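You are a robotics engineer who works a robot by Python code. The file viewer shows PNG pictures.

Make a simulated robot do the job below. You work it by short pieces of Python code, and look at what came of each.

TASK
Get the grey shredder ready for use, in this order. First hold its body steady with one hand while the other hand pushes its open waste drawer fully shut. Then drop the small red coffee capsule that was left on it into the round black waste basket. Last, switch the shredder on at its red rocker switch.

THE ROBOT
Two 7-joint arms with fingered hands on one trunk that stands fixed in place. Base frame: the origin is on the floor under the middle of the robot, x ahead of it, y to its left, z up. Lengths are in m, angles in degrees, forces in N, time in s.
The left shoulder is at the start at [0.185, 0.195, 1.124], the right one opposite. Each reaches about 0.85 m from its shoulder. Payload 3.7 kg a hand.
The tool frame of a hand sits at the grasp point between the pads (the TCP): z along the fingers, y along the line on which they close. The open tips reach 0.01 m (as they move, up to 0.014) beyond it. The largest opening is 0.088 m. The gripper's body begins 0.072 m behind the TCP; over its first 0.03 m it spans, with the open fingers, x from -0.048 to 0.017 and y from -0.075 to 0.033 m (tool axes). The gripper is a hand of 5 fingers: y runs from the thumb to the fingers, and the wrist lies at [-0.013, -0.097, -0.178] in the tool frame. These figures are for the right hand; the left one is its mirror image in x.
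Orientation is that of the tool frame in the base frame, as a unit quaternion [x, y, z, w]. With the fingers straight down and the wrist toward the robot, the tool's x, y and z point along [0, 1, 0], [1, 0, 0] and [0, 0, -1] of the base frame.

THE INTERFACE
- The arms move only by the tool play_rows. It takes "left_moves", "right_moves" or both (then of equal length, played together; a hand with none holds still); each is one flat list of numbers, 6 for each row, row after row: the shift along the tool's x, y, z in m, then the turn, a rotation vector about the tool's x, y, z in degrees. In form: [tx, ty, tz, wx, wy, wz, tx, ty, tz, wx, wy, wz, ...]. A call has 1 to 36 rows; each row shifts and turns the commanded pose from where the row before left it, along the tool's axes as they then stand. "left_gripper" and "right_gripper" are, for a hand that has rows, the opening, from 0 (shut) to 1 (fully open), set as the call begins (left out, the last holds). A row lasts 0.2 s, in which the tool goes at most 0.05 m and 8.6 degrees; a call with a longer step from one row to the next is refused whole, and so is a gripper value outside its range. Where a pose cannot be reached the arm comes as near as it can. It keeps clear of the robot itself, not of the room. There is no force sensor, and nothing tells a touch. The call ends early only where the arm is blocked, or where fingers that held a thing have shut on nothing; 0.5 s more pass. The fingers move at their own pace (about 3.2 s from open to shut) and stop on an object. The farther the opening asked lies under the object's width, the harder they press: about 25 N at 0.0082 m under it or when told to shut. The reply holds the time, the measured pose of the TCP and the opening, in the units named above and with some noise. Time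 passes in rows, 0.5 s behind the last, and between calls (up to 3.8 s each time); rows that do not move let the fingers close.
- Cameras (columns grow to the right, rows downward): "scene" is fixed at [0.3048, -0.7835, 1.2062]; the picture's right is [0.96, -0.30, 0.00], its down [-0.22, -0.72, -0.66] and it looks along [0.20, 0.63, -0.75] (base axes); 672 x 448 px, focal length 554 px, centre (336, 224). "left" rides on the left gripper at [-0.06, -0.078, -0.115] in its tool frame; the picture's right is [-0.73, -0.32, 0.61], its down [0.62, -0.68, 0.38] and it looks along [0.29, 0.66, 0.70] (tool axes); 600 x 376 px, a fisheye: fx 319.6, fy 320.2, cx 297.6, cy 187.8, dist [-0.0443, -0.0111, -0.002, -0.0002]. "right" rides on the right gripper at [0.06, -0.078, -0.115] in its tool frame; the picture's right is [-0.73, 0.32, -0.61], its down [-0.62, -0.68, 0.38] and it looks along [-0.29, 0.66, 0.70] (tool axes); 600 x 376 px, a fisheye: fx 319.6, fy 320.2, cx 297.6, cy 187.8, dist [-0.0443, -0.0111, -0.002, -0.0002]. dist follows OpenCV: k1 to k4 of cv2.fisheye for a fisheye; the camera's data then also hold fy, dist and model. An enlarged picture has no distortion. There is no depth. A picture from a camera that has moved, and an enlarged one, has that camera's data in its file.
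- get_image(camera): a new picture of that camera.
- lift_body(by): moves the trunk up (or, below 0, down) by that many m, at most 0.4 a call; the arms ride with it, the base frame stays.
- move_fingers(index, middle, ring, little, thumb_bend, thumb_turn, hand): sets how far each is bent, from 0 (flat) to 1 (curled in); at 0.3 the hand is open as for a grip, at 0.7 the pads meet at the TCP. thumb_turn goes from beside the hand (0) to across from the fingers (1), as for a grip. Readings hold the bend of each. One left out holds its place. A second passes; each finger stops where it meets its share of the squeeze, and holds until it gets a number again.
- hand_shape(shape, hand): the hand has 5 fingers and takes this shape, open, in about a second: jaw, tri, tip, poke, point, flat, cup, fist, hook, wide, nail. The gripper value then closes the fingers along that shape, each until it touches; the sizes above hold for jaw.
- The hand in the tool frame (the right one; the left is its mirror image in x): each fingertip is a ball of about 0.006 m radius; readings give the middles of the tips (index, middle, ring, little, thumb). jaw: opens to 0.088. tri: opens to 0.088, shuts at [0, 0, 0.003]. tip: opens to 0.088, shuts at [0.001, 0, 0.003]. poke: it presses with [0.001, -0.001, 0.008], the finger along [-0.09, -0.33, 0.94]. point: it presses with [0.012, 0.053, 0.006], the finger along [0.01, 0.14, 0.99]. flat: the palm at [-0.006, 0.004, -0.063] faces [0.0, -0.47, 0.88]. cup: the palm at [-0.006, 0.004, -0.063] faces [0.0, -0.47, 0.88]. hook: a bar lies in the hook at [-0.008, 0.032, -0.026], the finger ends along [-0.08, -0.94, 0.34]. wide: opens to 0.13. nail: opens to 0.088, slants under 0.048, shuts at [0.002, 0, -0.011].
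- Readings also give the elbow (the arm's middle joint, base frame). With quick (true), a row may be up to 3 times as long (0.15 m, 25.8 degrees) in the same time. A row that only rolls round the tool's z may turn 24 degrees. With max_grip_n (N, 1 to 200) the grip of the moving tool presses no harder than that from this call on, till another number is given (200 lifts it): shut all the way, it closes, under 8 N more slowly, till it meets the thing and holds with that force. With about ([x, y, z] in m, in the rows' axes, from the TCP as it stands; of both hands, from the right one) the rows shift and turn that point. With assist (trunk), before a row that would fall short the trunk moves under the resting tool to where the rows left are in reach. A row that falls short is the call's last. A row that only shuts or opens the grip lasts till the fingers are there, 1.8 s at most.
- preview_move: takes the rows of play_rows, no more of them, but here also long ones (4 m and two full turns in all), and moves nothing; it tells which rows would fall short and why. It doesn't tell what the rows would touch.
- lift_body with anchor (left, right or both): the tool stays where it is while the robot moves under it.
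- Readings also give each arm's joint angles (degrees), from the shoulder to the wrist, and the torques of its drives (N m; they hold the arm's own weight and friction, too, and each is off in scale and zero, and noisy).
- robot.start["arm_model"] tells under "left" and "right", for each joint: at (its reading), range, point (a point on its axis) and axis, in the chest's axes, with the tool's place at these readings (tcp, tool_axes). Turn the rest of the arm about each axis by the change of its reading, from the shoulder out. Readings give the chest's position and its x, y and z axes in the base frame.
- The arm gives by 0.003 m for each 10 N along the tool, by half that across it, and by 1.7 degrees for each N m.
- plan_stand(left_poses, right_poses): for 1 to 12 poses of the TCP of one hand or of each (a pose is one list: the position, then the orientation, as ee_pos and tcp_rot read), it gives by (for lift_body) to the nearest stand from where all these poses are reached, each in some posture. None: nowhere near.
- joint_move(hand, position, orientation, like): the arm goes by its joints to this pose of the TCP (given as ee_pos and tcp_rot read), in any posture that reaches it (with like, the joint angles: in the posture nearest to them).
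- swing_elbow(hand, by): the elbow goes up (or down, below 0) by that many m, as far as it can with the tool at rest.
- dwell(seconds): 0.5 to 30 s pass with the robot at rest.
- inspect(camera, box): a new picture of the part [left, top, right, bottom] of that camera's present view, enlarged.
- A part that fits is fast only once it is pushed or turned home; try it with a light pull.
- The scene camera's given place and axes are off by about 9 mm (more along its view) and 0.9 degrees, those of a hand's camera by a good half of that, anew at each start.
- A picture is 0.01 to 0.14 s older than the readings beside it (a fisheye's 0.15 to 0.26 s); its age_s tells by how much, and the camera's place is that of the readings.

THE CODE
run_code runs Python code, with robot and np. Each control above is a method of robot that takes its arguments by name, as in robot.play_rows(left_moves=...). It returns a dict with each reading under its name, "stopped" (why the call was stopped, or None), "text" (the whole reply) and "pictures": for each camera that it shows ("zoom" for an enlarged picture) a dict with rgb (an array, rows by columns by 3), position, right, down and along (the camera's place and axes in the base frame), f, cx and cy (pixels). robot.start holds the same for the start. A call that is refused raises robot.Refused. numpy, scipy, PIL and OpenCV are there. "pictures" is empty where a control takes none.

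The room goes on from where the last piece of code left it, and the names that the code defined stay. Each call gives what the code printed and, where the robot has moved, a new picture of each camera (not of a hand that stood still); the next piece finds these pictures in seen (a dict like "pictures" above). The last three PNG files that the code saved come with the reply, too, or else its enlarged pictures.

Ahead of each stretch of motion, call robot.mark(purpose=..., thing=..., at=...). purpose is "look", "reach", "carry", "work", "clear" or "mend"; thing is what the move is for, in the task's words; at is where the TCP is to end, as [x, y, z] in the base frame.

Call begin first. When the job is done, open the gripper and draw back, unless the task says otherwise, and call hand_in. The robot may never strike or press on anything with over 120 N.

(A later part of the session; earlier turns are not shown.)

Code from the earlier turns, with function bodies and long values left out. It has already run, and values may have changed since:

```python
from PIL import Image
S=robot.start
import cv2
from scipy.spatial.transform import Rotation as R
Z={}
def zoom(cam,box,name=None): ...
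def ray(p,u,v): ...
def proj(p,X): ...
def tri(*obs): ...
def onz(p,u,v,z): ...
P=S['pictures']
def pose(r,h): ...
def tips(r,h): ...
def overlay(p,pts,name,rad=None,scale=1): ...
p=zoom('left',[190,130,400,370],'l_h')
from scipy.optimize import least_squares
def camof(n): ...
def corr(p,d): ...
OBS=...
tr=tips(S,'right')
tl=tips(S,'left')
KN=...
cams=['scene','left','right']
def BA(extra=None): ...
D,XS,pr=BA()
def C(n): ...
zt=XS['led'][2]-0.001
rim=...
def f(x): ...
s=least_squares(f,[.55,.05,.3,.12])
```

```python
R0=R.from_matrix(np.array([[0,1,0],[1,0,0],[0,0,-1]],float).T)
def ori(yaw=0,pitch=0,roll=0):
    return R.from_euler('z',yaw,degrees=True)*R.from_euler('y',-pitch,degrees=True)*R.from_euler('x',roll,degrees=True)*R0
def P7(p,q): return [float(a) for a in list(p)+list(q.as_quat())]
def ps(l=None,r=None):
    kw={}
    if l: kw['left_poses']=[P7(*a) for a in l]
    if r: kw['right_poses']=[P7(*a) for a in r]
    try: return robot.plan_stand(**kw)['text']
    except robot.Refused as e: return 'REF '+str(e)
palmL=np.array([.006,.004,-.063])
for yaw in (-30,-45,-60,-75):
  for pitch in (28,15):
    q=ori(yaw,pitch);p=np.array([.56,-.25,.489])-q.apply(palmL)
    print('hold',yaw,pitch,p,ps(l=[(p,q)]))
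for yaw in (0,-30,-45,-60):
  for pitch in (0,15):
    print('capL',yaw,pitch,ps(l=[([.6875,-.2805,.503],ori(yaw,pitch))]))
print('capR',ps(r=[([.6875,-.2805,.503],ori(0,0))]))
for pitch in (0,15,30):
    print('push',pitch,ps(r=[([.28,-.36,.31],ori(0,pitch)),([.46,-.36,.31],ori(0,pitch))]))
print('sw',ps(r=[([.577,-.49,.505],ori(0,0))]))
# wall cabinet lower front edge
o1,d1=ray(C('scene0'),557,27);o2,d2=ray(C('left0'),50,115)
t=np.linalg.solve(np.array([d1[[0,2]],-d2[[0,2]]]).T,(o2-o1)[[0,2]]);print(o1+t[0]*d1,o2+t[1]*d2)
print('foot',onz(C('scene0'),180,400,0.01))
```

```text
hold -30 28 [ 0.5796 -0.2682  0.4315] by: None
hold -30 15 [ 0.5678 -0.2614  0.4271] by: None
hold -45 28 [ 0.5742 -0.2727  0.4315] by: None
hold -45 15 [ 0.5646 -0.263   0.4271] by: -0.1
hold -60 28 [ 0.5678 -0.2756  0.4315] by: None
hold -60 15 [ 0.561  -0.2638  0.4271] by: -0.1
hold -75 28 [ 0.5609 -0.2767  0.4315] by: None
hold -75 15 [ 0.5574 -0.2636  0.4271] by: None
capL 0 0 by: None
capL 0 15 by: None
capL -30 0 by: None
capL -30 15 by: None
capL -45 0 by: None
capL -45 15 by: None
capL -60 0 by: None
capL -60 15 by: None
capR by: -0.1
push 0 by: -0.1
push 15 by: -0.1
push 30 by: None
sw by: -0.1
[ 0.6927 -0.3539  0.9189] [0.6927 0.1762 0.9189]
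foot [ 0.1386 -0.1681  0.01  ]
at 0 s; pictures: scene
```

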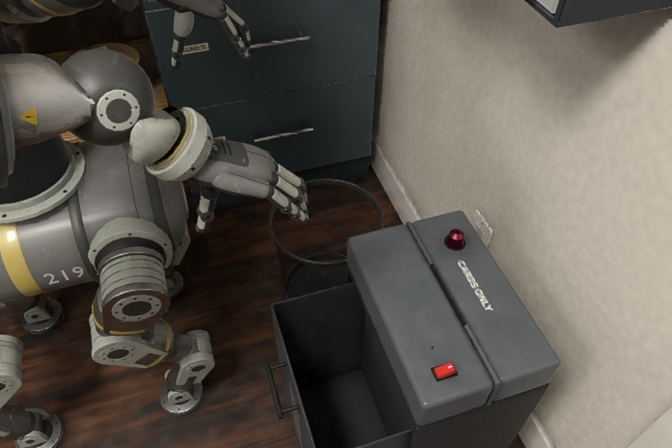

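```python
padL=np.array([.009,.087,-.011])
for c in ([.585,-.30],[.58,-.28],[.575,-.32]):
 for yaw in (-40,-55):
  for pitch in (25,20,15):
    q=ori(yaw,pitch);p=np.array(c+[.475])-q.apply(padL)
    print('hold',c,yaw,pitch,p,ps(l=[(p,q)]))
for yaw in (0,20,40):
    print('basket',yaw,ps(r=[([.548,.015,.40],ori(yaw,0))]),ps(r=[([.548,.015,.34],ori(yaw,0))]),ps(r=[([.548,.015,.30],ori(yaw,0))]))
def rel(p0,q0,p1,q1):
    return list(q0.inv().apply(np.array(p1)-p0))+list((q0.inv()*q1).as_rotvec(degrees=True))
p0,q0=pose(S,'right')
print(robot.preview_move(right_moves=rel(p0,q0,[.6875,-.2805,.503],ori()))['text'])
print(robot.preview_move(right_moves=rel(p0,q0,[.28,-.36,.31],ori()))['text'])
p0,q0=pose(S,'left');q=ori(-50,20)
print(robot.preview_move(left_moves=rel(p0,q0,np.array([.585,-.30,.475])-q.apply(padL),q))['text'])
```

```text
hold [0.585, -0.3] -40 25 [ 0.5224 -0.2592  0.4283] by: None
hold [0.585, -0.3] -40 20 [ 0.5195 -0.2568  0.4349] by: -0.1
hold [0.585, -0.3] -40 15 [ 0.517  -0.2547  0.4419] by: -0.1
hold [0.585, -0.3] -55 25 [ 0.5351 -0.2444  0.4283] by: -0.1
hold [0.585, -0.3] -55 20 [ 0.5329 -0.2413  0.4349] by: -0.1
hold [0.585, -0.3] -55 15 [ 0.5311 -0.2387  0.4419] by: -0.1
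hold [0.58, -0.28] -40 25 [ 0.5174 -0.2392  0.4283] by: None
hold [0.58, -0.28] -40 20 [ 0.5145 -0.2368  0.4349] by: -0.1
hold [0.58, -0.28] -40 15 [ 0.512  -0.2347  0.4419] by: -0.1
hold [0.58, -0.28] -55 25 [ 0.5301 -0.2244  0.4283] by: -0.1
hold [0.58, -0.28] -55 20 [ 0.5279 -0.2213  0.4349] by: -0.1
hold [0.58, -0.28] -55 15 [ 0.5261 -0.2187  0.4419] by: -0.1
hold [0.575, -0.32] -40 25 [ 0.5124 -0.2792  0.4283] by: None
hold [0.575, -0.32] -40 20 [ 0.5095 -0.2768  0.4349] by: -0.1
hold [0.575, -0.32] -40 15 [ 0.507  -0.2747  0.4419] by: -0.1
hold [0.575, -0.32] -55 25 [ 0.5251 -0.2644  0.4283] by: -0.1
hold [0.575, -0.32] -55 20 [ 0.5229 -0.2613  0.4349] by: -0.1
hold [0.575, -0.32] -55 15 [ 0.5211 -0.2587  0.4419] by: -0.1
basket 0 by: None by: None by: None
basket 20 by: None by: None by: None
basket 40 by: -0.1 by: -0.1 by: -0.1
every row is in reach
right fingertips at the last pose, as now bent (base frame): [[0.736, -0.276, 0.5], [0.737, -0.29, 0.499], [0.737, -0.304, 0.502], [0.735, -0.317, 0.518], [0.637, -0.281, 0.501]]
right hand would fall short: row 1 (row 1: the arm is stretched; short by 0.019 m and 0.0 degrees; the last pose is in reach with the trunk moved by -0.1 m; with assist the robot looks for a place from which the rows are in reach)
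right fingertips at the last pose, as now bent (base frame): [[0.328, -0.355, 0.308], [0.329, -0.369, 0.307], [0.329, -0.383, 0.31], [0.327, -0.396, 0.326], [0.229, -0.36, 0.309]]
left hand would fall short: row 1 (row 1: the arm is stretched; short by 0.053 m and 7.0 degrees; the last pose is in reach with the trunk moved by -0.1 m; with assist the robot looks for a place from which the rows are in reach)
left fingertips at the last pose, as now bent (base frame): [[0.553, -0.286, 0.449], [0.565, -0.278, 0.449], [0.575, -0.268, 0.451], [0.58, -0.254, 0.466], [0.497, -0.211, 0.416]]
at 0 s; pictures: scene
```

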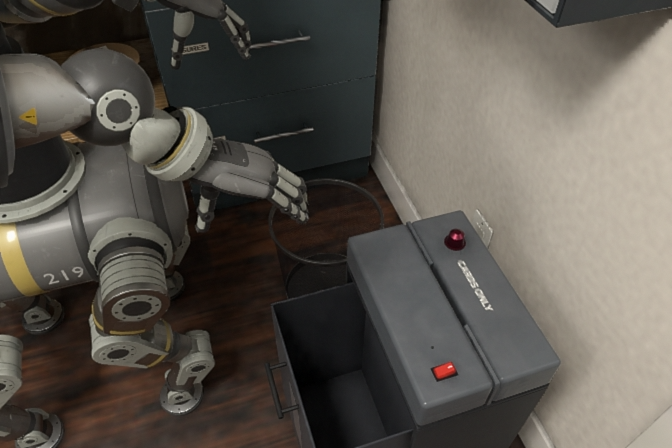

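```python
robot.mark(purpose='reach',thing='grey shredder body and its waste drawer',at=[0.53,-0.24,0.445])
r=robot.lift_body(by=-0.12);print(r['stopped'])
r=robot.hand_shape(shape='flat',hand='left')
r=robot.hand_shape(shape='fist',hand='right');print(r['text'])
last=r
```

```text
None
time: 4.5
left_ee_pos: [0.3602, -0.0602, 0.6541]
left_tcp_rot: [0.706, 0.708, 0.001, 0.0]
left_width: 0.0001
left_shape: flat
left_bend: [0.0, 0.0, 0.01, 0.02, 0.32, 0.0]
left_fingertips: [[-0.0105, 0.0819, -0.0211], [0.0093, 0.0885, -0.016], [0.0276, 0.0812, -0.0195], [0.0452, 0.0615, -0.029], [-0.0337, 0.0469, -0.0394]]
left_joint angles: [13.6, 1.7, -69.9, 136.4, -63.3, -89.3, 42.0]
left_joint torques: [-4.94, -4.21, -2.73, 5.31, -0.38, 0.44, -0.03]
left_elbow: [0.0834, 0.1751, 0.7224]
right_ee_pos: [0.3496, -0.3797, 0.6548]
right_tcp_rot: [0.706, 0.709, -0.001, 0.0]
right_width: 0.0003
right_shape: fist
right_bend: [0.99, 0.98, 0.98, 0.96, 0.88, 0.64]
right_fingertips: [[0.0045, -0.0049, -0.0479], [-0.0081, -0.0062, -0.0465], [-0.0207, -0.0079, -0.0501], [-0.0319, -0.0089, -0.0509], [0.0182, 0.0184, -0.0166]]
right_joint angles: [-48.5, 32.5, 45.5, 143.8, 42.2, -21.3, 12.1]
right_joint torques: [-6.74, -1.78, 3.79, 3.51, 0.0, 0.45, -0.03]
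right_elbow: [-0.0014, -0.3942, 1.0109]
trunk travel left (down, up): [-0.028, 0.388]
chest position: [0.2573, -0.0001, 1.0129]
chest axes: [[0.6542, 0.0, -0.7563], [0.0, 1.0, 0.0], [0.7563, 0.0, 0.6542]]
at 5 s; pictures: scene, right, left
```

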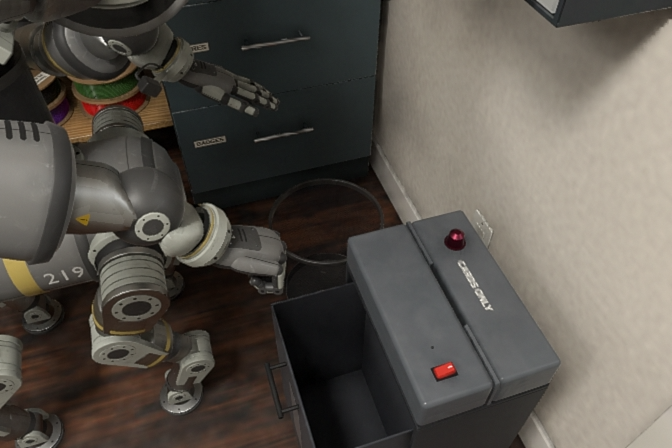

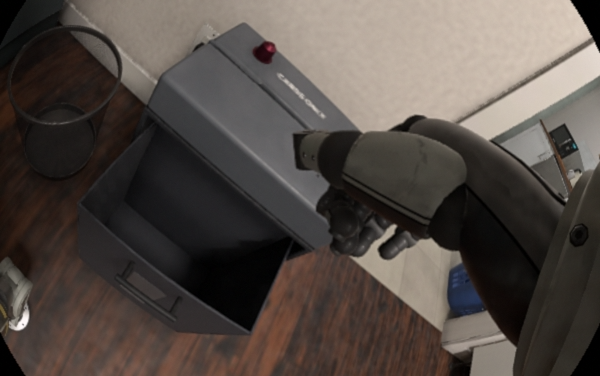

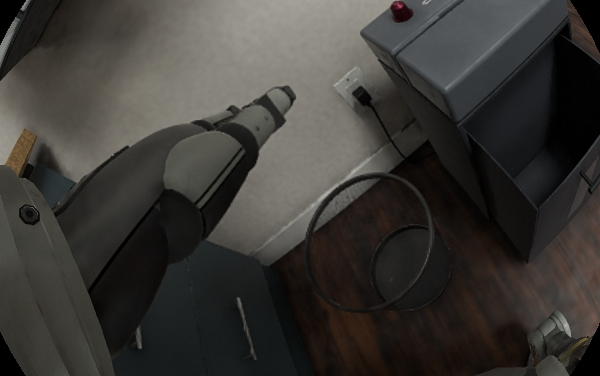

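```python
def grid(name,h,r,xs,ys,zs):
    p=C(name);im=p['rgb'].copy();pp,q=pose(r,h)
    for y in ys:
        for z in zs:
            uv=proj(p,pp+q.apply([xs,y,z]));c=(int(uv[0]),int(uv[1]))
            cv2.circle(im,c,2,(0,255,0),-1);cv2.putText(im,f'{y*100:.0f},{z*100:.0f}',c,0,.35,(255,255,0),1)
    Image.fromarray(im).save(name+'.png')
zoom('scene',[185,200,315,305],'s_fist');grid('s_fist','right',last,-0.02,[-.04,-.02,0,.02,.04],[-.1,-.08,-.06,-.04,-.02,0])
zoom('scene',[130,25,290,130],'s_flat');grid('s_flat','left',last,-0.02,[-.08,-.04,0,.04,.08],[-.16,-.12,-.08,-.04,0])
```

```text
s_fist (448, 672, 3) {'position': array([ 0.3048, -0.7835,  1.2062]), 'right': array([ 0.9552, -0.2961,  0.    ]), 'down': array([-0.2224, -0.7174, -0.6602]), 'along': array([ 0.1954,  0.6306, -0.7511]), 'f': 2361.9, 'cx': 702.9, 'cy': 102.4, 'age_s': 0.052}
s_flat (448, 672, 3) {'position': array([ 0.3048, -0.7835,  1.2062]), 'right': array([ 0.9552, -0.2961,  0.    ]), 'down': array([-0.2224, -0.7174, -0.6602]), 'along': array([ 0.1954,  0.6306, -0.7511]), 'f': 2325.0, 'cx': 865.2, 'cy': 839.3, 'age_s': 0.052}
at 5 s; pictures: s_fist.png, s_flat.png
```

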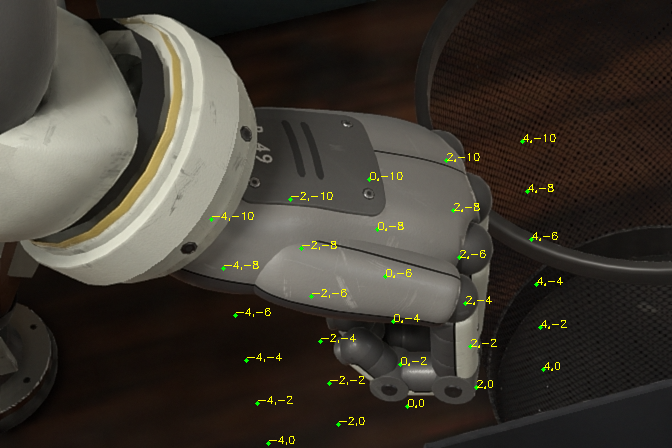

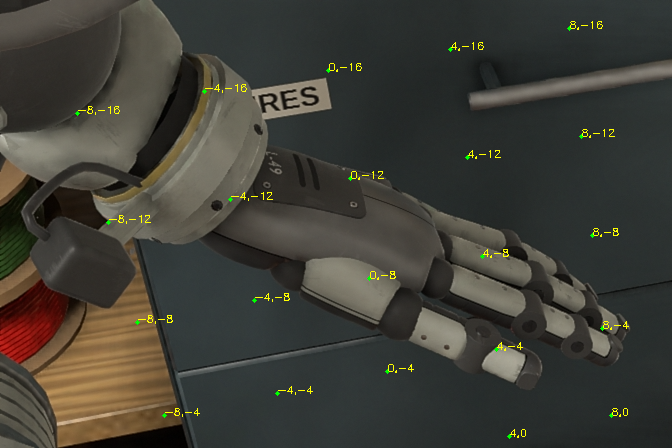

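```python
from scipy.spatial.transform import Slerp
from math import comb
cmd={'left':pose(last,'left'),'right':pose(last,'right')}
def bez(Ps,s):
    n=len(Ps)-1;return sum(comb(n,i)*s**i*(1-s)**(n-i)*np.array(Ps[i],float) for i in range(n+1))
def ease(t): return t*t*(3-2*t)
def path(start,ctrl,q1,N,r0=0,r1=1,e=ease):
    p0,q0=start;sl=Slerp([0,1],R.concatenate([q0,q1]))
    ss=np.linspace(0,1,400);pp=np.array([bez([p0]+list(ctrl),s) for s in ss])
    L=np.r_[0,np.cumsum(np.linalg.norm(np.diff(pp,axis=0),axis=1))]
    out=[]
    for i in range(1,N+1):
        t=i/N;s=np.interp(e(t)*L[-1],L,ss) if L[-1]>1e-9 else 1
        out.append((bez([p0]+list(ctrl),s),sl(ease(np.clip((t-r0)/(r1-r0),0,1)))))
    return out
def rows(h,pl):
    p,q=cmd[h];o=[]
    for p1,q1 in pl: o+=rel(p,q,p1,q1);p,q=np.array(p1),q1
    return [float(a) for a in o]
def kwrows(l,r):
    kw={}
    for h,pl in (('left',l),('right',r)):
        if pl:
            kw[h+'_moves']=rows(h,pl);a=np.reshape(kw[h+'_moves'],(-1,6))
            print(h,len(a),'max step',np.linalg.norm(a[:,:3],axis=1).max().round(4),np.linalg.norm(a[:,3:],axis=1).max().round(2))
    return kw
def prev(l=None,r=None): print(robot.preview_move(**kwrows(l,r))['text'])
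def report(r):
    print('t',r['time'],'stopped',r['stopped'],'chest',r['chest position'])
    for h in ('left','right'):
        p,q=pose(r,h);print(h,p,'dev',p-cmd[h][0],(q*cmd[h][1].inv()).as_rotvec(degrees=True).round(2),'w',r[h+'_width'],'bend',r[h+'_bend'],'\n  J',r[h+'_joint angles'],'T',r[h+'_joint torques'],'elbow',r[h+'_elbow'])
def play(l=None,r=None,**k):
    global last
    res=robot.play_rows(**kwrows(l,r),**k)
    if l: cmd['left']=(np.array(l[-1][0]),l[-1][1])
    if r: cmd['right']=(np.array(r[-1][0]),r[-1][1])
    last=res;report(res)
    if res['stopped']: print(res['text'])
    return res
ZT=0.489
qL=ori(-55,22);tipL=np.array([.0093,.0885,-.016])
pL=np.array([.585,-.312,ZT+.006])-qL.apply(tipL)
qR=ori(0,13);cR=np.array([-.008,.028,-.036])
pR=np.array([.312,-.37,.343])-qR.apply(cR)
print(pL,pR)
pl=path(cmd['left'],[[.46,-.16,.62],pL+[0,0,.10],pL+[0,0,.006]],qL,16,0,.85)+[(pL+[0,0,.001],qL),(pL+[0,0,-.004],qL)]
prr=path(cmd['right'],[[.29,-.375,.55],pR+[-.012,0,.12],pR],qR,18)
prev(pl,prr)
```

```text
[ 0.5338 -0.255   0.447 ] [ 0.2928 -0.362   0.3016]
left 18 max step 0.0328 6.49
right 18 max step 0.0302 1.09
every row is in reach
left fingertips at the last pose, as now bent (base frame): [[0.564, -0.317, 0.493], [0.584, -0.313, 0.491], [0.594, -0.297, 0.492], [0.598, -0.268, 0.492], [0.522, -0.299, 0.497]]
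right fingertips at the last pose, as now bent (base frame): [[0.276, -0.356, 0.347], [0.275, -0.369, 0.345], [0.273, -0.382, 0.348], [0.271, -0.393, 0.349], [0.305, -0.343, 0.322]]
at 5 s; pictures: scene
```

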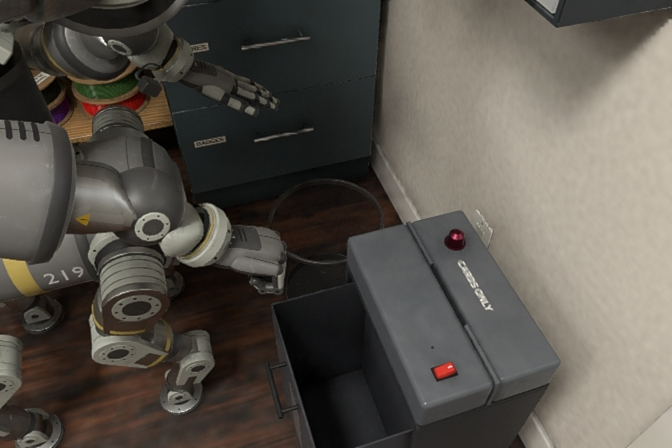

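```python
pL=np.array([.591,-.312,ZT+.006])-qL.apply(tipL)
pl=path(cmd['left'],[[.46,-.16,.62],pL+[0,0,.10],pL+[0,0,.006]],qL,16,0,.85)+[(pL+[0,0,.001],qL),(pL+[0,0,-.004],qL)]
robot.mark(purpose='reach',thing='grey shredder body (left hand) and waste drawer handle (right hand)',at=[float(a) for a in pl[-1][0]])
r=play(pl,prr)
print(tips(r,'left'))
zoom('scene',[300,190,500,330],'s_hold')
zoom('scene',[180,300,400,448],'s_push')
zoom('left',[150,40,450,260],'l_hold')
```

```text
left 18 max step 0.0331 6.49
right 18 max step 0.0302 1.09
t 8.6 stopped None chest [0.2578, -0.0003, 1.0116]
left [ 0.5389 -0.2572  0.4433] dev [-0.0009 -0.0022  0.0003] [-0.47 -0.11 -0.01] w 0.0001 bend [0.0, 0.0, 0.0, 0.0, 0.32, 0.0] 
  J [60.6, -3.4, -70.6, 68.9, -23.5, -20.3, 38.4] T [4.87, -6.58, 1.68, 5.65, -0.13, 0.27, -0.04] elbow [0.3435, 0.1462, 0.6743]
right [ 0.2922 -0.3599  0.3013] dev [-0.0006  0.0021 -0.0003] [0.07 0.09 0.09] w 0.0003 bend [1.0, 1.0, 1.0, 1.0, 0.85, 0.84] 
  J [7.4, 26.8, -11.7, 60.9, 23.6, 32.8, 6.3] T [-6.64, 5.04, 1.63, 1.84, 0.16, 0.56, -0.03] elbow [0.0934, -0.339, 0.7535]
[[ 0.5692 -0.3185  0.4941]
 [ 0.5899 -0.3149  0.4945]
 [ 0.6    -0.2975  0.4946]
 [ 0.6035 -0.2695  0.4964]
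 [ 0.5283 -0.3017  0.4978]]
s_hold (448, 672, 3) {'position': array([ 0.3048, -0.7835,  1.2062]), 'right': array([ 0.9552, -0.2961,  0.    ]), 'down': array([-0.2224, -0.7174, -0.6602]), 'along': array([ 0.1954,  0.6306, -0.7511]), 'f': 1771.4, 'cx': 131.2, 'cy': 108.8, 'age_s': 0.049}
s_push (448, 672, 3) {'position': array([ 0.3048, -0.7835,  1.2062]), 'right': array([ 0.9552, -0.2961,  0.    ]), 'down': array([-0.2224, -0.7174, -0.6602]), 'along': array([ 0.1954,  0.6306, -0.7511]), 'f': 1675.7, 'cx': 475.2, 'cy': -230.1, 'age_s': 0.049}
l_hold (600, 600, 3) {'position': array([ 0.4231, -0.196 ,  0.5201]), 'right': array([-0.6332, -0.3645, -0.6827]), 'down': array([ 0.232 ,  0.7521, -0.6168]), 'along': array([ 0.7383, -0.5491, -0.3917]), 'f': 527.5, 'cx': 293.9, 'cy': 381.1, 'age_s': 0.235}
at 9 s; pictures: scene, right, left, s_hold.png, s_push.png, l_hold.png
```

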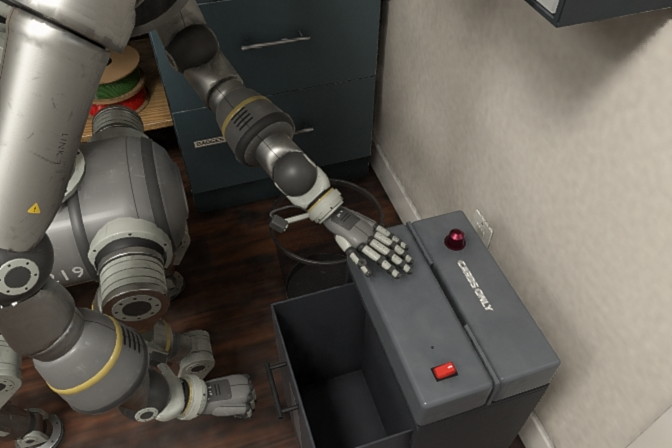

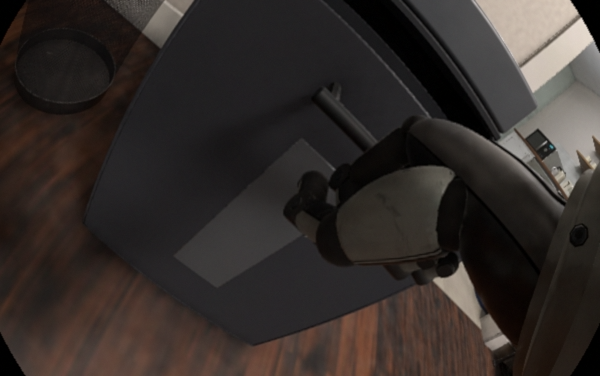

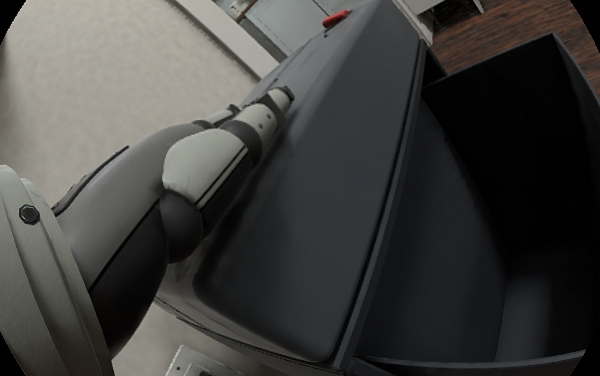

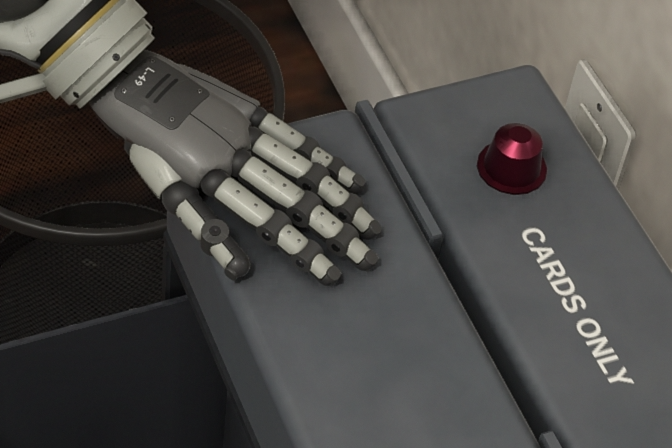

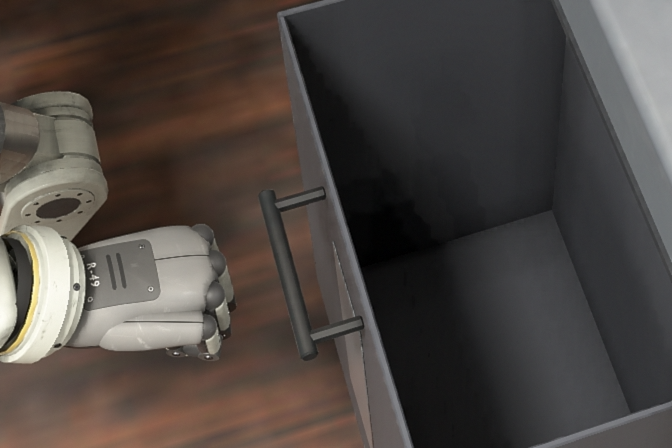

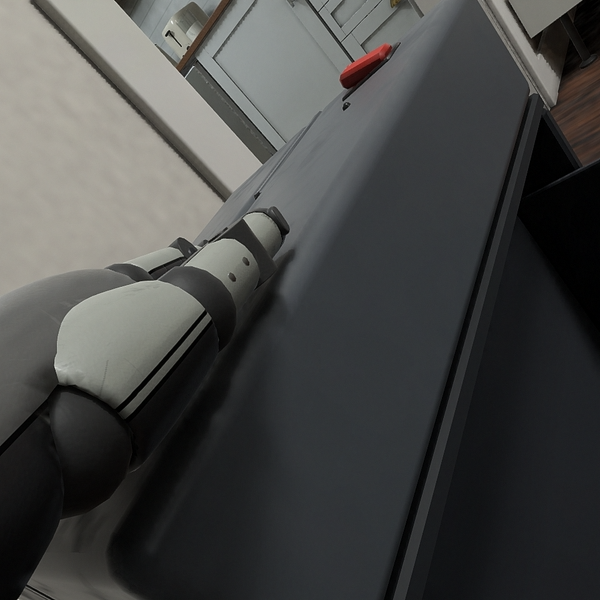

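```python
Z['right1']=seen['right'];Z['left1']=seen['left']
OBS['led'].append(('l_hold',346,106));OBS['hL'].append(('right1',321,96));OBS['drFR'].append(('left1',553,33.5))
D,XS,pr=BA()
r_touch=last
robot.mark(purpose='work',thing='grey shredder body: hold it steady',at=[float(a) for a in pL+[0,0,-.013]])
r=play([(pL+[0,0,-d],qL) for d in (.007,.010,.013)])
print(tips(r,'left'))
```

```text
scene [ 0.0061 -0.004  -0.0067] [0.2293 0.7739 0.4239]
left [-0.003  -0.0008  0.0019] [ 0.5505 -0.6453 -0.5218]
right [-0.0039  0.0011 -0.0012] [ 0.2983  0.0489 -0.6338]
led [ 0.5713 -0.4501  0.491 ] [0.0013 0.0014 0.001 ]
swI [ 0.579  -0.4904  0.5019] [0.0017 0.0016 0.0018]
captop [ 0.6922 -0.2805  0.5165] [0.0024 0.0015 0.0024]
drFL [ 0.3748 -0.2287  0.3738] [0.0016 0.0011 0.0027]
drFR [ 0.3754 -0.5153  0.3711] [0.0014 0.0018 0.002 ]
hL [ 0.3415 -0.3217  0.3414] [0.0016 0.0009 0.0011]
hR [ 0.3415 -0.4204  0.3415] [0.0015 0.0013 0.0018]
drBL [ 0.3741 -0.2275  0.02  ] [0.0026 0.0017 0.0093]
spot [0.5606 0.0775 0.0041] [0.0033 0.0026 0.0038]
slotL [ 0.6346 -0.3093  0.4898] [0.002  0.0014 0.0021]
screw [ 0.8456 -0.1496  0.3459] [0.0049 0.0031 0.0052]
cabh [0.6191 0.3432 0.2759] [0.0071 0.0152 0.0138]
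cost 16.034750896077327
left 3 max step 0.003 0.0
t 9.7 stopped None chest [0.2573, 0.0001, 1.0117]
left [ 0.5385 -0.2573  0.4404] dev [-0.0013 -0.0023  0.0064] [-1.31 -0.89 -0.17] w 0.0001 bend [0.0, 0.0, 0.0, 0.0, 0.32, 0.0] 
  J [62.4, -3.0, -73.6, 67.4, -30.2, -19.5, 48.1] T [3.08, -3.62, 1.15, 1.7, 0.3, -0.67, -0.04] elbow [0.3531, 0.1475, 0.6732]
right [ 0.2917 -0.36    0.3016] dev [-0.0011  0.002  -0.    ] [ 0.01  0.17 -0.08] w 0.0003 bend [1.0, 1.0, 1.0, 1.0, 0.85, 0.84] 
  J [7.4, 26.8, -11.7, 61.0, 23.7, 32.7, 6.3] T [-6.64, 5.44, 1.62, 1.86, 0.11, 0.59, -0.02] elbow [0.0934, -0.339, 0.7535]
[[ 0.5686 -0.3173  0.4949]
 [ 0.59   -0.3157  0.493 ]
 [ 0.6001 -0.297   0.4922]
 [ 0.6028 -0.2704  0.4953]
 [ 0.5263 -0.2998  0.4958]]
at 10 s; pictures: scene, left
```

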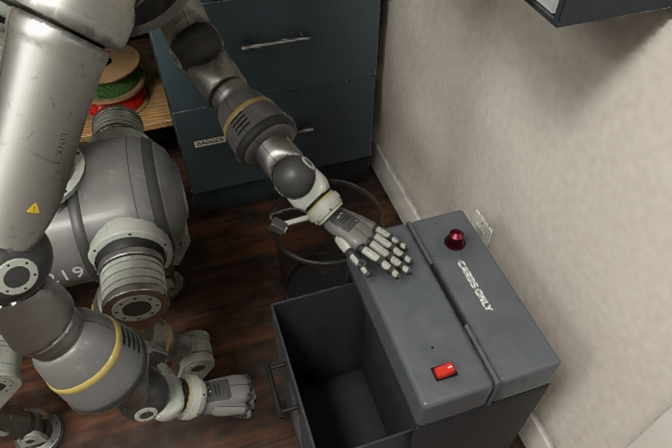

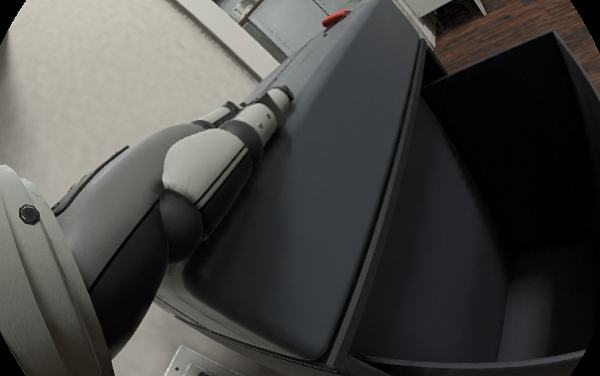

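```python
r_hold=last
pR1=pR+[0.163,0,-0.001]
robot.mark(purpose='work',thing='waste drawer: push it shut',at=[float(a) for a in pR+[0.175,0,-.001]])
r=play(None,path(cmd['right'],[pR1],qR,16))
zoom('scene',[240,190,580,448],'s_all2')
zoom('scene',[340,340,500,448],'s_c2')
zoom('left',[300,150,600,376],'l_c2')
```

```text
right 16 max step 0.0152 0.0
t 13.4 stopped None chest [0.2566, 0.0002, 1.0109]
left [ 0.5396 -0.2579  0.4417] dev [-0.0002 -0.0029  0.0077] [-1.52 -1.03  0.09] w 0.0806 bend [0.01, 0.0, 0.0, 0.0, 0.32, 0.0] 
  J [62.3, -3.0, -73.5, 67.5, -30.5, -19.2, 48.2] T [3.06, -2.83, 0.55, 0.7, 0.5, -1.05, -0.12] elbow [0.3557, 0.148, 0.6797]
right [ 0.4511 -0.361   0.3004] dev [-0.0047  0.001  -0.0002] [-0.05  0.09 -0.25] w 0.0003 bend [1.0, 1.0, 1.0, 1.0, 0.85, 0.84] 
  J [22.7, 28.2, -12.5, 63.9, 23.7, 15.3, 7.3] T [1.56, 7.25, 2.94, 4.04, 0.11, 1.08, 0.0] elbow [0.1639, -0.348, 0.7173]
s_all2 (448, 672, 3) {'position': array([ 0.3048, -0.7835,  1.2062]), 'right': array([ 0.9552, -0.2961,  0.    ]), 'down': array([-0.2224, -0.7174, -0.6602]), 'along': array([ 0.1954,  0.6306, -0.7511]), 'f': 961.3, 'cx': 207.5, 'cy': 59.0, 'age_s': 0.028}
s_c2 (448, 672, 3) {'position': array([ 0.3048, -0.7835,  1.2062]), 'right': array([ 0.9552, -0.2961,  0.    ]), 'down': array([-0.2224, -0.7174, -0.6602]), 'along': array([ 0.1954,  0.6306, -0.7511]), 'f': 2296.3, 'cx': -12.4, 'cy': -481.2, 'age_s': 0.028}
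l_c2 (600, 600, 3) {'position': array([ 0.4221, -0.196 ,  0.5155]), 'right': array([-0.624 , -0.3749, -0.6856]), 'down': array([ 0.2437,  0.7403, -0.6266]), 'along': array([ 0.7424, -0.5581, -0.3705]), 'f': 256.1, 'cx': 50.7, 'cy': 50.7, 'age_s': 0.248}
at 14 s; pictures: scene, right, left, s_all2.png, s_c2.png, l_c2.png
```

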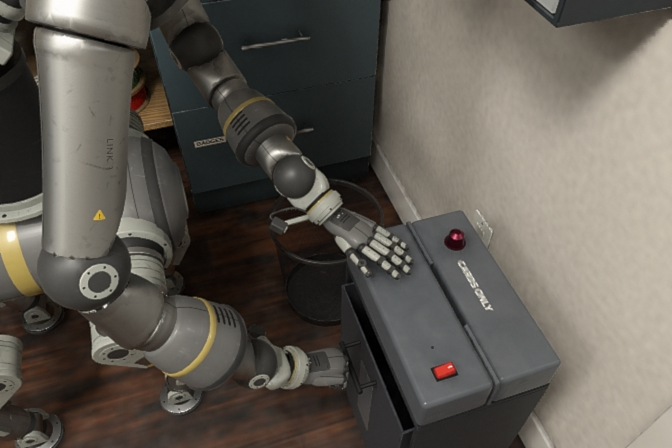

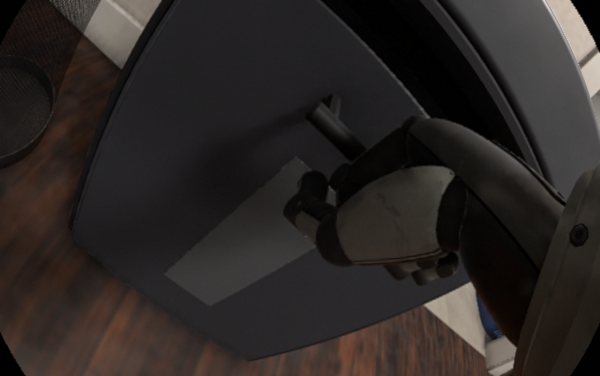

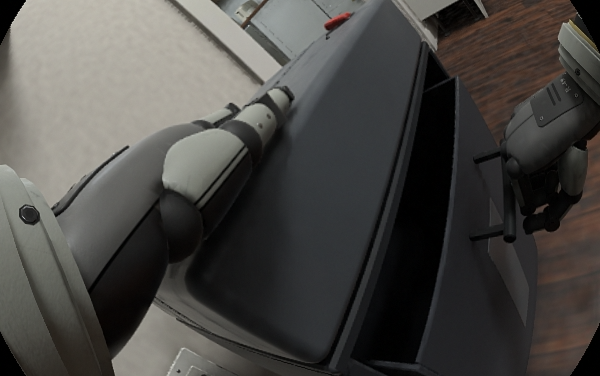

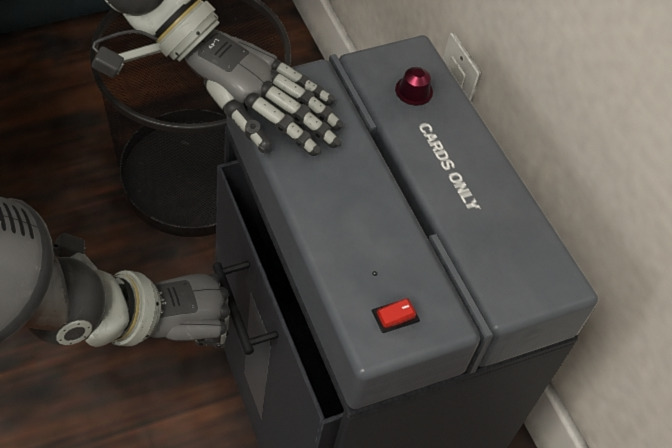

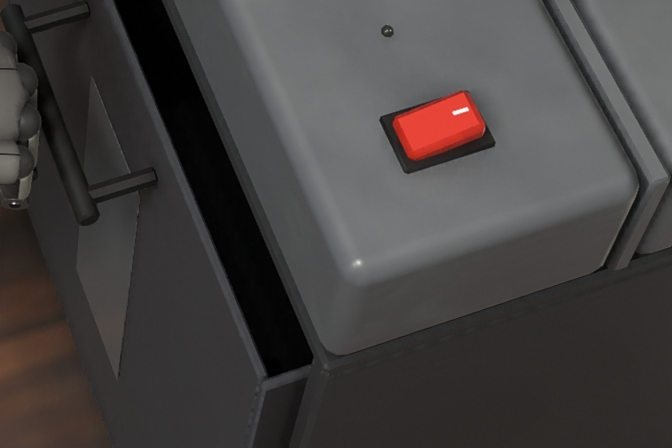

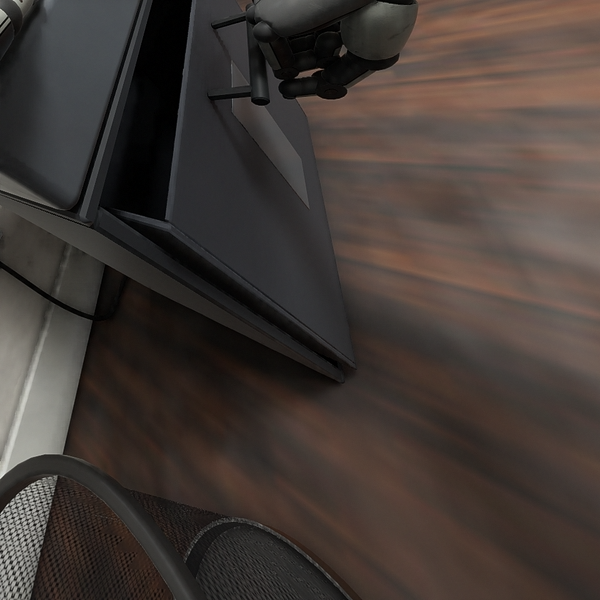

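```python
Z['left2']=seen['left'];Z['right2']=seen['right']
print('drFL',tri((C('s_all2'),218,165),(C('l_c2'),170,224)),onz(C('s_all2'),218,165,XS['drFL'][2]))
print('drFR',tri((C('s_c2'),260,385),(C('left2'),457,76)),onz(C('s_c2'),260,385,XS['drFL'][2]))
print('hL',tri((C('s_all2'),219,265),(C('l_c2'),260,100),(C('right2'),318,113)))
print('hR',onz(C('s_c2'),88,215,XS['hR'][2]))
print('body R',tri((C('s_c2'),326,366),(C('left2'),426,41)))
print('body bottom L',onz(C('l_c2'),343,383,0))
p,q=pose(last,'right');X=tri((C('s_all2'),219,265),(C('l_c2'),260,100),(C('right2'),318,113))[0];print('bar in tool',q.inv().apply(X-p))
AM=S['arm_model']
def fk(h,J,r):
    m=AM[h];Rc=np.array(r['chest axes']).T;pc=np.array(r['chest position'])
    Rr=np.eye(3);t=np.zeros(3);ax=[];pt=[]
    for i in range(7):
        a=np.array(m['axis'][i]);a/=np.linalg.norm(a);p=np.array(m['point'][i])
        ax.append(Rc@Rr@a);pt.append(pc+Rc@(Rr@p+t))
        Ri=R.from_rotvec(a*np.radians(J[i]-m['at'][i])).as_matrix()
        t=Rr@(p-Ri@p)+t;Rr=Rr@Ri
    return pc+Rc@(Rr@np.array(m['tcp'])+t),Rc@Rr@np.array(m['tool_axes']).T,np.array(pt),np.array(ax)
def force(h,r0,r1,c=(0,0,0)):
    p,Rm,pt,ax=fk(h,r1[h+'_joint angles'],r1);X=p+Rm@np.array(c)
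    Jv=np.cross(ax,X-pt);dT=np.array(r1[h+'_joint torques'])-r0[h+'_joint torques']
    return np.linalg.lstsq(Jv,dT,rcond=None)[0]
print(fk('left',last['left_joint angles'],last)[0],force('left',r_touch,last,(0,.04,-.04)))
zoom('left',[440,90,600,260],'l_fist')
```

```text
drFL (array([ 0.5075, -0.2281,  0.3744]), [0.0014, 0.0014]) [ 0.509  -0.2269  0.3738]
drFR (array([ 0.5086, -0.5138,  0.3726]), [0.0003, 0.0003]) [ 0.5086 -0.5141  0.3738]
hL (array([ 0.4766, -0.3227,  0.3405]), [0.0018, 0.0021, 0.0004])
hR [ 0.4769 -0.4193  0.3415]
body R (array([ 0.5212, -0.53  ,  0.4189]), [0.0012, 0.0012])
body bottom L [ 0.5201 -0.2109  0.    ]
bar in tool [ 0.0384  0.0337 -0.0334]
[ 0.5392 -0.2584  0.4415] [  2.8853  -4.7124 -12.8918]
l_fist (600, 600, 3) {'position': array([ 0.4221, -0.196 ,  0.5155]), 'right': array([-0.624 , -0.3749, -0.6856]), 'down': array([ 0.2437,  0.7403, -0.6266]), 'along': array([ 0.7424, -0.5581, -0.3705]), 'f': 482.8, 'cx': -233.3, 'cy': 339.2, 'age_s': 0.248}
at 14 s; pictures: l_fist.png
```

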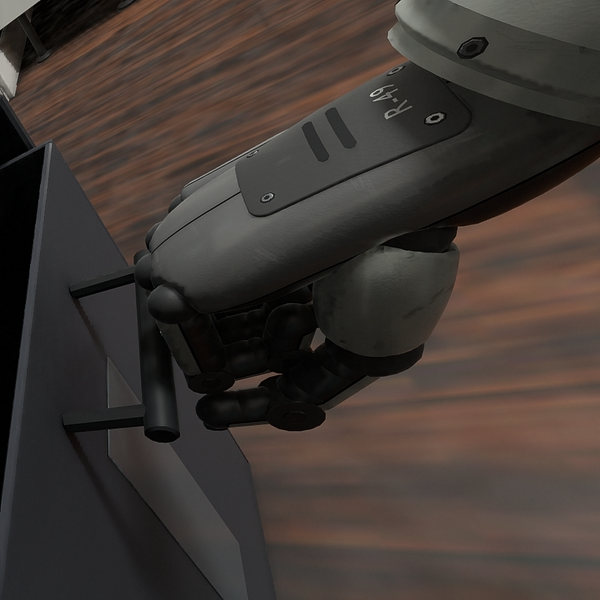

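```python
r_p1=last
pR2=pR1+[0.016,0,0]
r=play(None,path(cmd['right'],[pR2],qR,5))
zoom('scene',[240,190,580,448],'s_all3')
zoom('scene',[340,340,500,448],'s_c3')
zoom('left',[300,150,600,376],'l_c3')
print(force('right',r_p1,last,cR),force('left',r_touch,last,(0,.04,-.04)))
```

```text
right 5 max step 0.0047 0.0
t 15.0 stopped None chest [0.2565, 0.0003, 1.0109]
left [ 0.5396 -0.2579  0.4418] dev [-0.0002 -0.0029  0.0078] [-1.52 -1.03  0.09] w 0.0806 bend [0.01, 0.0, 0.0, 0.0, 0.32, 0.0] 
  J [62.3, -3.0, -73.5, 67.6, -30.4, -19.3, 48.2] T [2.39, -2.48, 0.9, 1.1, 0.3, -0.89, -0.11] elbow [0.3557, 0.148, 0.6797]
right [ 0.4678 -0.3617  0.3005] dev [-0.004   0.0003 -0.0001] [-0.21 -0.07 -0.27] w 0.0003 bend [1.0, 1.0, 1.0, 1.0, 0.85, 0.84] 
  J [24.9, 28.4, -13.2, 63.1, 23.6, 14.3, 7.7] T [2.41, 6.27, 2.68, 3.98, 0.09, 1.03, 0.01] elbow [0.1738, -0.3462, 0.7105]
s_all3 (448, 672, 3) {'position': array([ 0.3048, -0.7835,  1.2062]), 'right': array([ 0.9552, -0.2961,  0.    ]), 'down': array([-0.2224, -0.7174, -0.6602]), 'along': array([ 0.1954,  0.6306, -0.7511]), 'f': 961.3, 'cx': 207.5, 'cy': 59.0, 'age_s': 0.026}
s_c3 (448, 672, 3) {'position': array([ 0.3048, -0.7835,  1.2062]), 'right': array([ 0.9552, -0.2961,  0.    ]), 'down': array([-0.2224, -0.7174, -0.6602]), 'along': array([ 0.1954,  0.6306, -0.7511]), 'f': 2296.3, 'cx': -12.4, 'cy': -481.2, 'age_s': 0.026}
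l_c3 (600, 600, 3) {'position': array([ 0.4221, -0.1959,  0.5156]), 'right': array([-0.624 , -0.375 , -0.6856]), 'down': array([ 0.2436,  0.7403, -0.6266]), 'along': array([ 0.7424, -0.558 , -0.3706]), 'f': 256.1, 'cx': 50.7, 'cy': 50.7, 'age_s': 0.247}
[ 2.5131  0.7107 -3.6288] [  1.0275  -1.6435 -10.6668]
at 15 s; pictures: scene, right, s_all3.png, s_c3.png, l_c3.png
```

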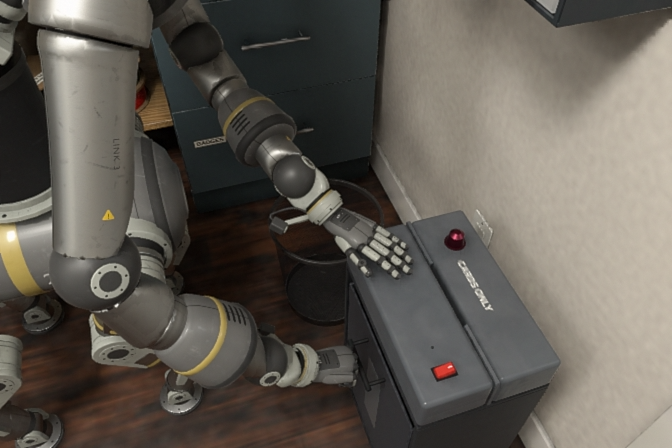

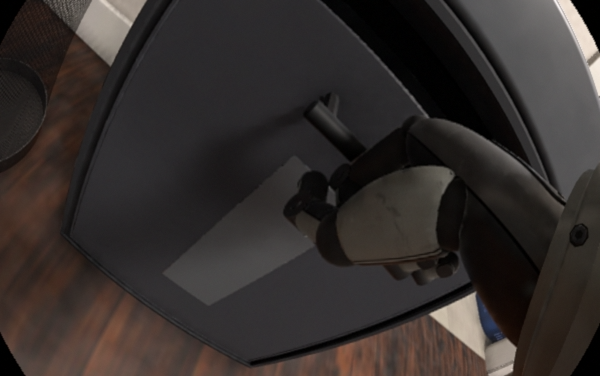

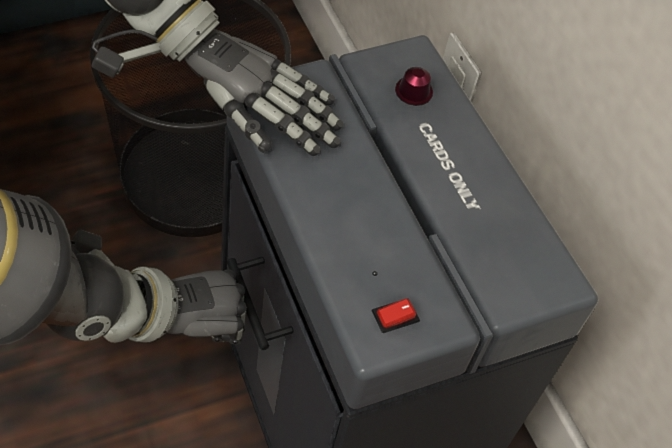

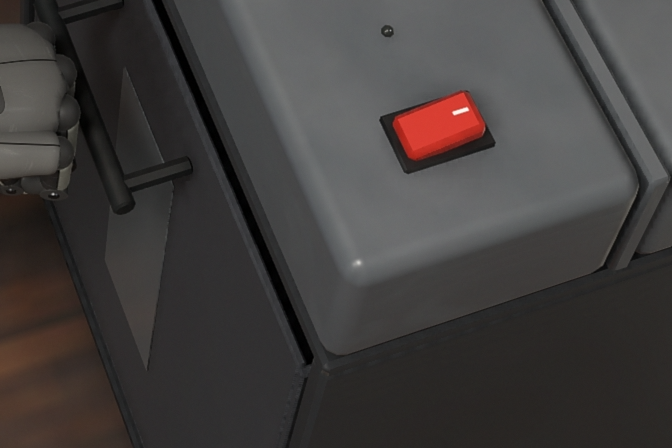

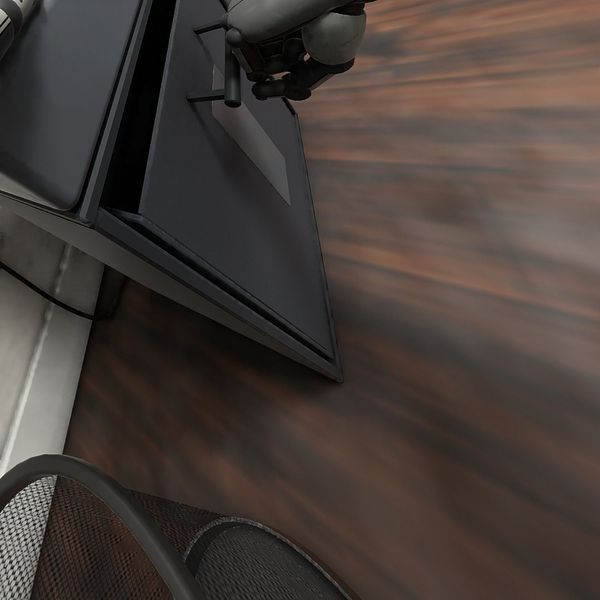

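```python
print(onz(C('s_c3'),122,204,XS['hR'][2]))
r_p2=last
pR3=pR2+[0.005,0,0]
r=play(None,path(cmd['right'],[pR3],qR,3))
zoom('scene',[340,340,500,448],'s_c4')
zoom('left',[300,150,600,376],'l_c4')
print(force('right',r_p2,last,cR),force('left',r_touch,last,(0,.04,-.04)))
```

```text
[ 0.4915 -0.4191  0.3415]
right 3 max step 0.0024 0.0
t 16.1 stopped None chest [0.2563, 0.0003, 1.0109]
left [ 0.5396 -0.258   0.4422] dev [-0.0002 -0.003   0.0082] [-1.55 -0.94 -0.04] w 0.0 bend [0.0, 0.01, 0.01, 0.0, 0.32, 0.0] 
  J [62.4, -3.0, -73.6, 67.6, -30.2, -19.3, 48.1] T [3.13, -2.91, 0.39, 0.42, 0.51, -1.01, -0.13] elbow [0.3547, 0.1448, 0.6751]
right [ 0.4692 -0.3629  0.3005] dev [-0.0076 -0.0009 -0.0001] [-0.2  -0.41 -0.35] w 0.0003 bend [1.0, 1.0, 1.0, 1.0, 0.85, 0.84] 
  J [25.1, 28.2, -13.1, 62.8, 23.6, 14.6, 7.7] T [8.48, 7.01, 4.52, 6.92, 0.16, 2.02, 0.02] elbow [0.174, -0.344, 0.7119]
s_c4 (448, 672, 3) {'position': array([ 0.3048, -0.7835,  1.2062]), 'right': array([ 0.9552, -0.2961,  0.    ]), 'down': array([-0.2224, -0.7174, -0.6602]), 'along': array([ 0.1954,  0.6306, -0.7511]), 'f': 2296.3, 'cx': -12.4, 'cy': -481.2, 'age_s': 0.025}
l_c4 (600, 600, 3) {'position': array([ 0.4222, -0.196 ,  0.516 ]), 'right': array([-0.6247, -0.3747, -0.6852]), 'down': array([ 0.2439,  0.7399, -0.6269]), 'along': array([ 0.7418, -0.5587, -0.3708]), 'f': 256.1, 'cx': 50.7, 'cy': 50.7, 'age_s': 0.246}
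[ 9.3235 -0.363  -0.0589] [  3.4499  -5.9443 -13.964 ]
at 16 s; pictures: scene, left, s_c4.png, l_c4.png
```

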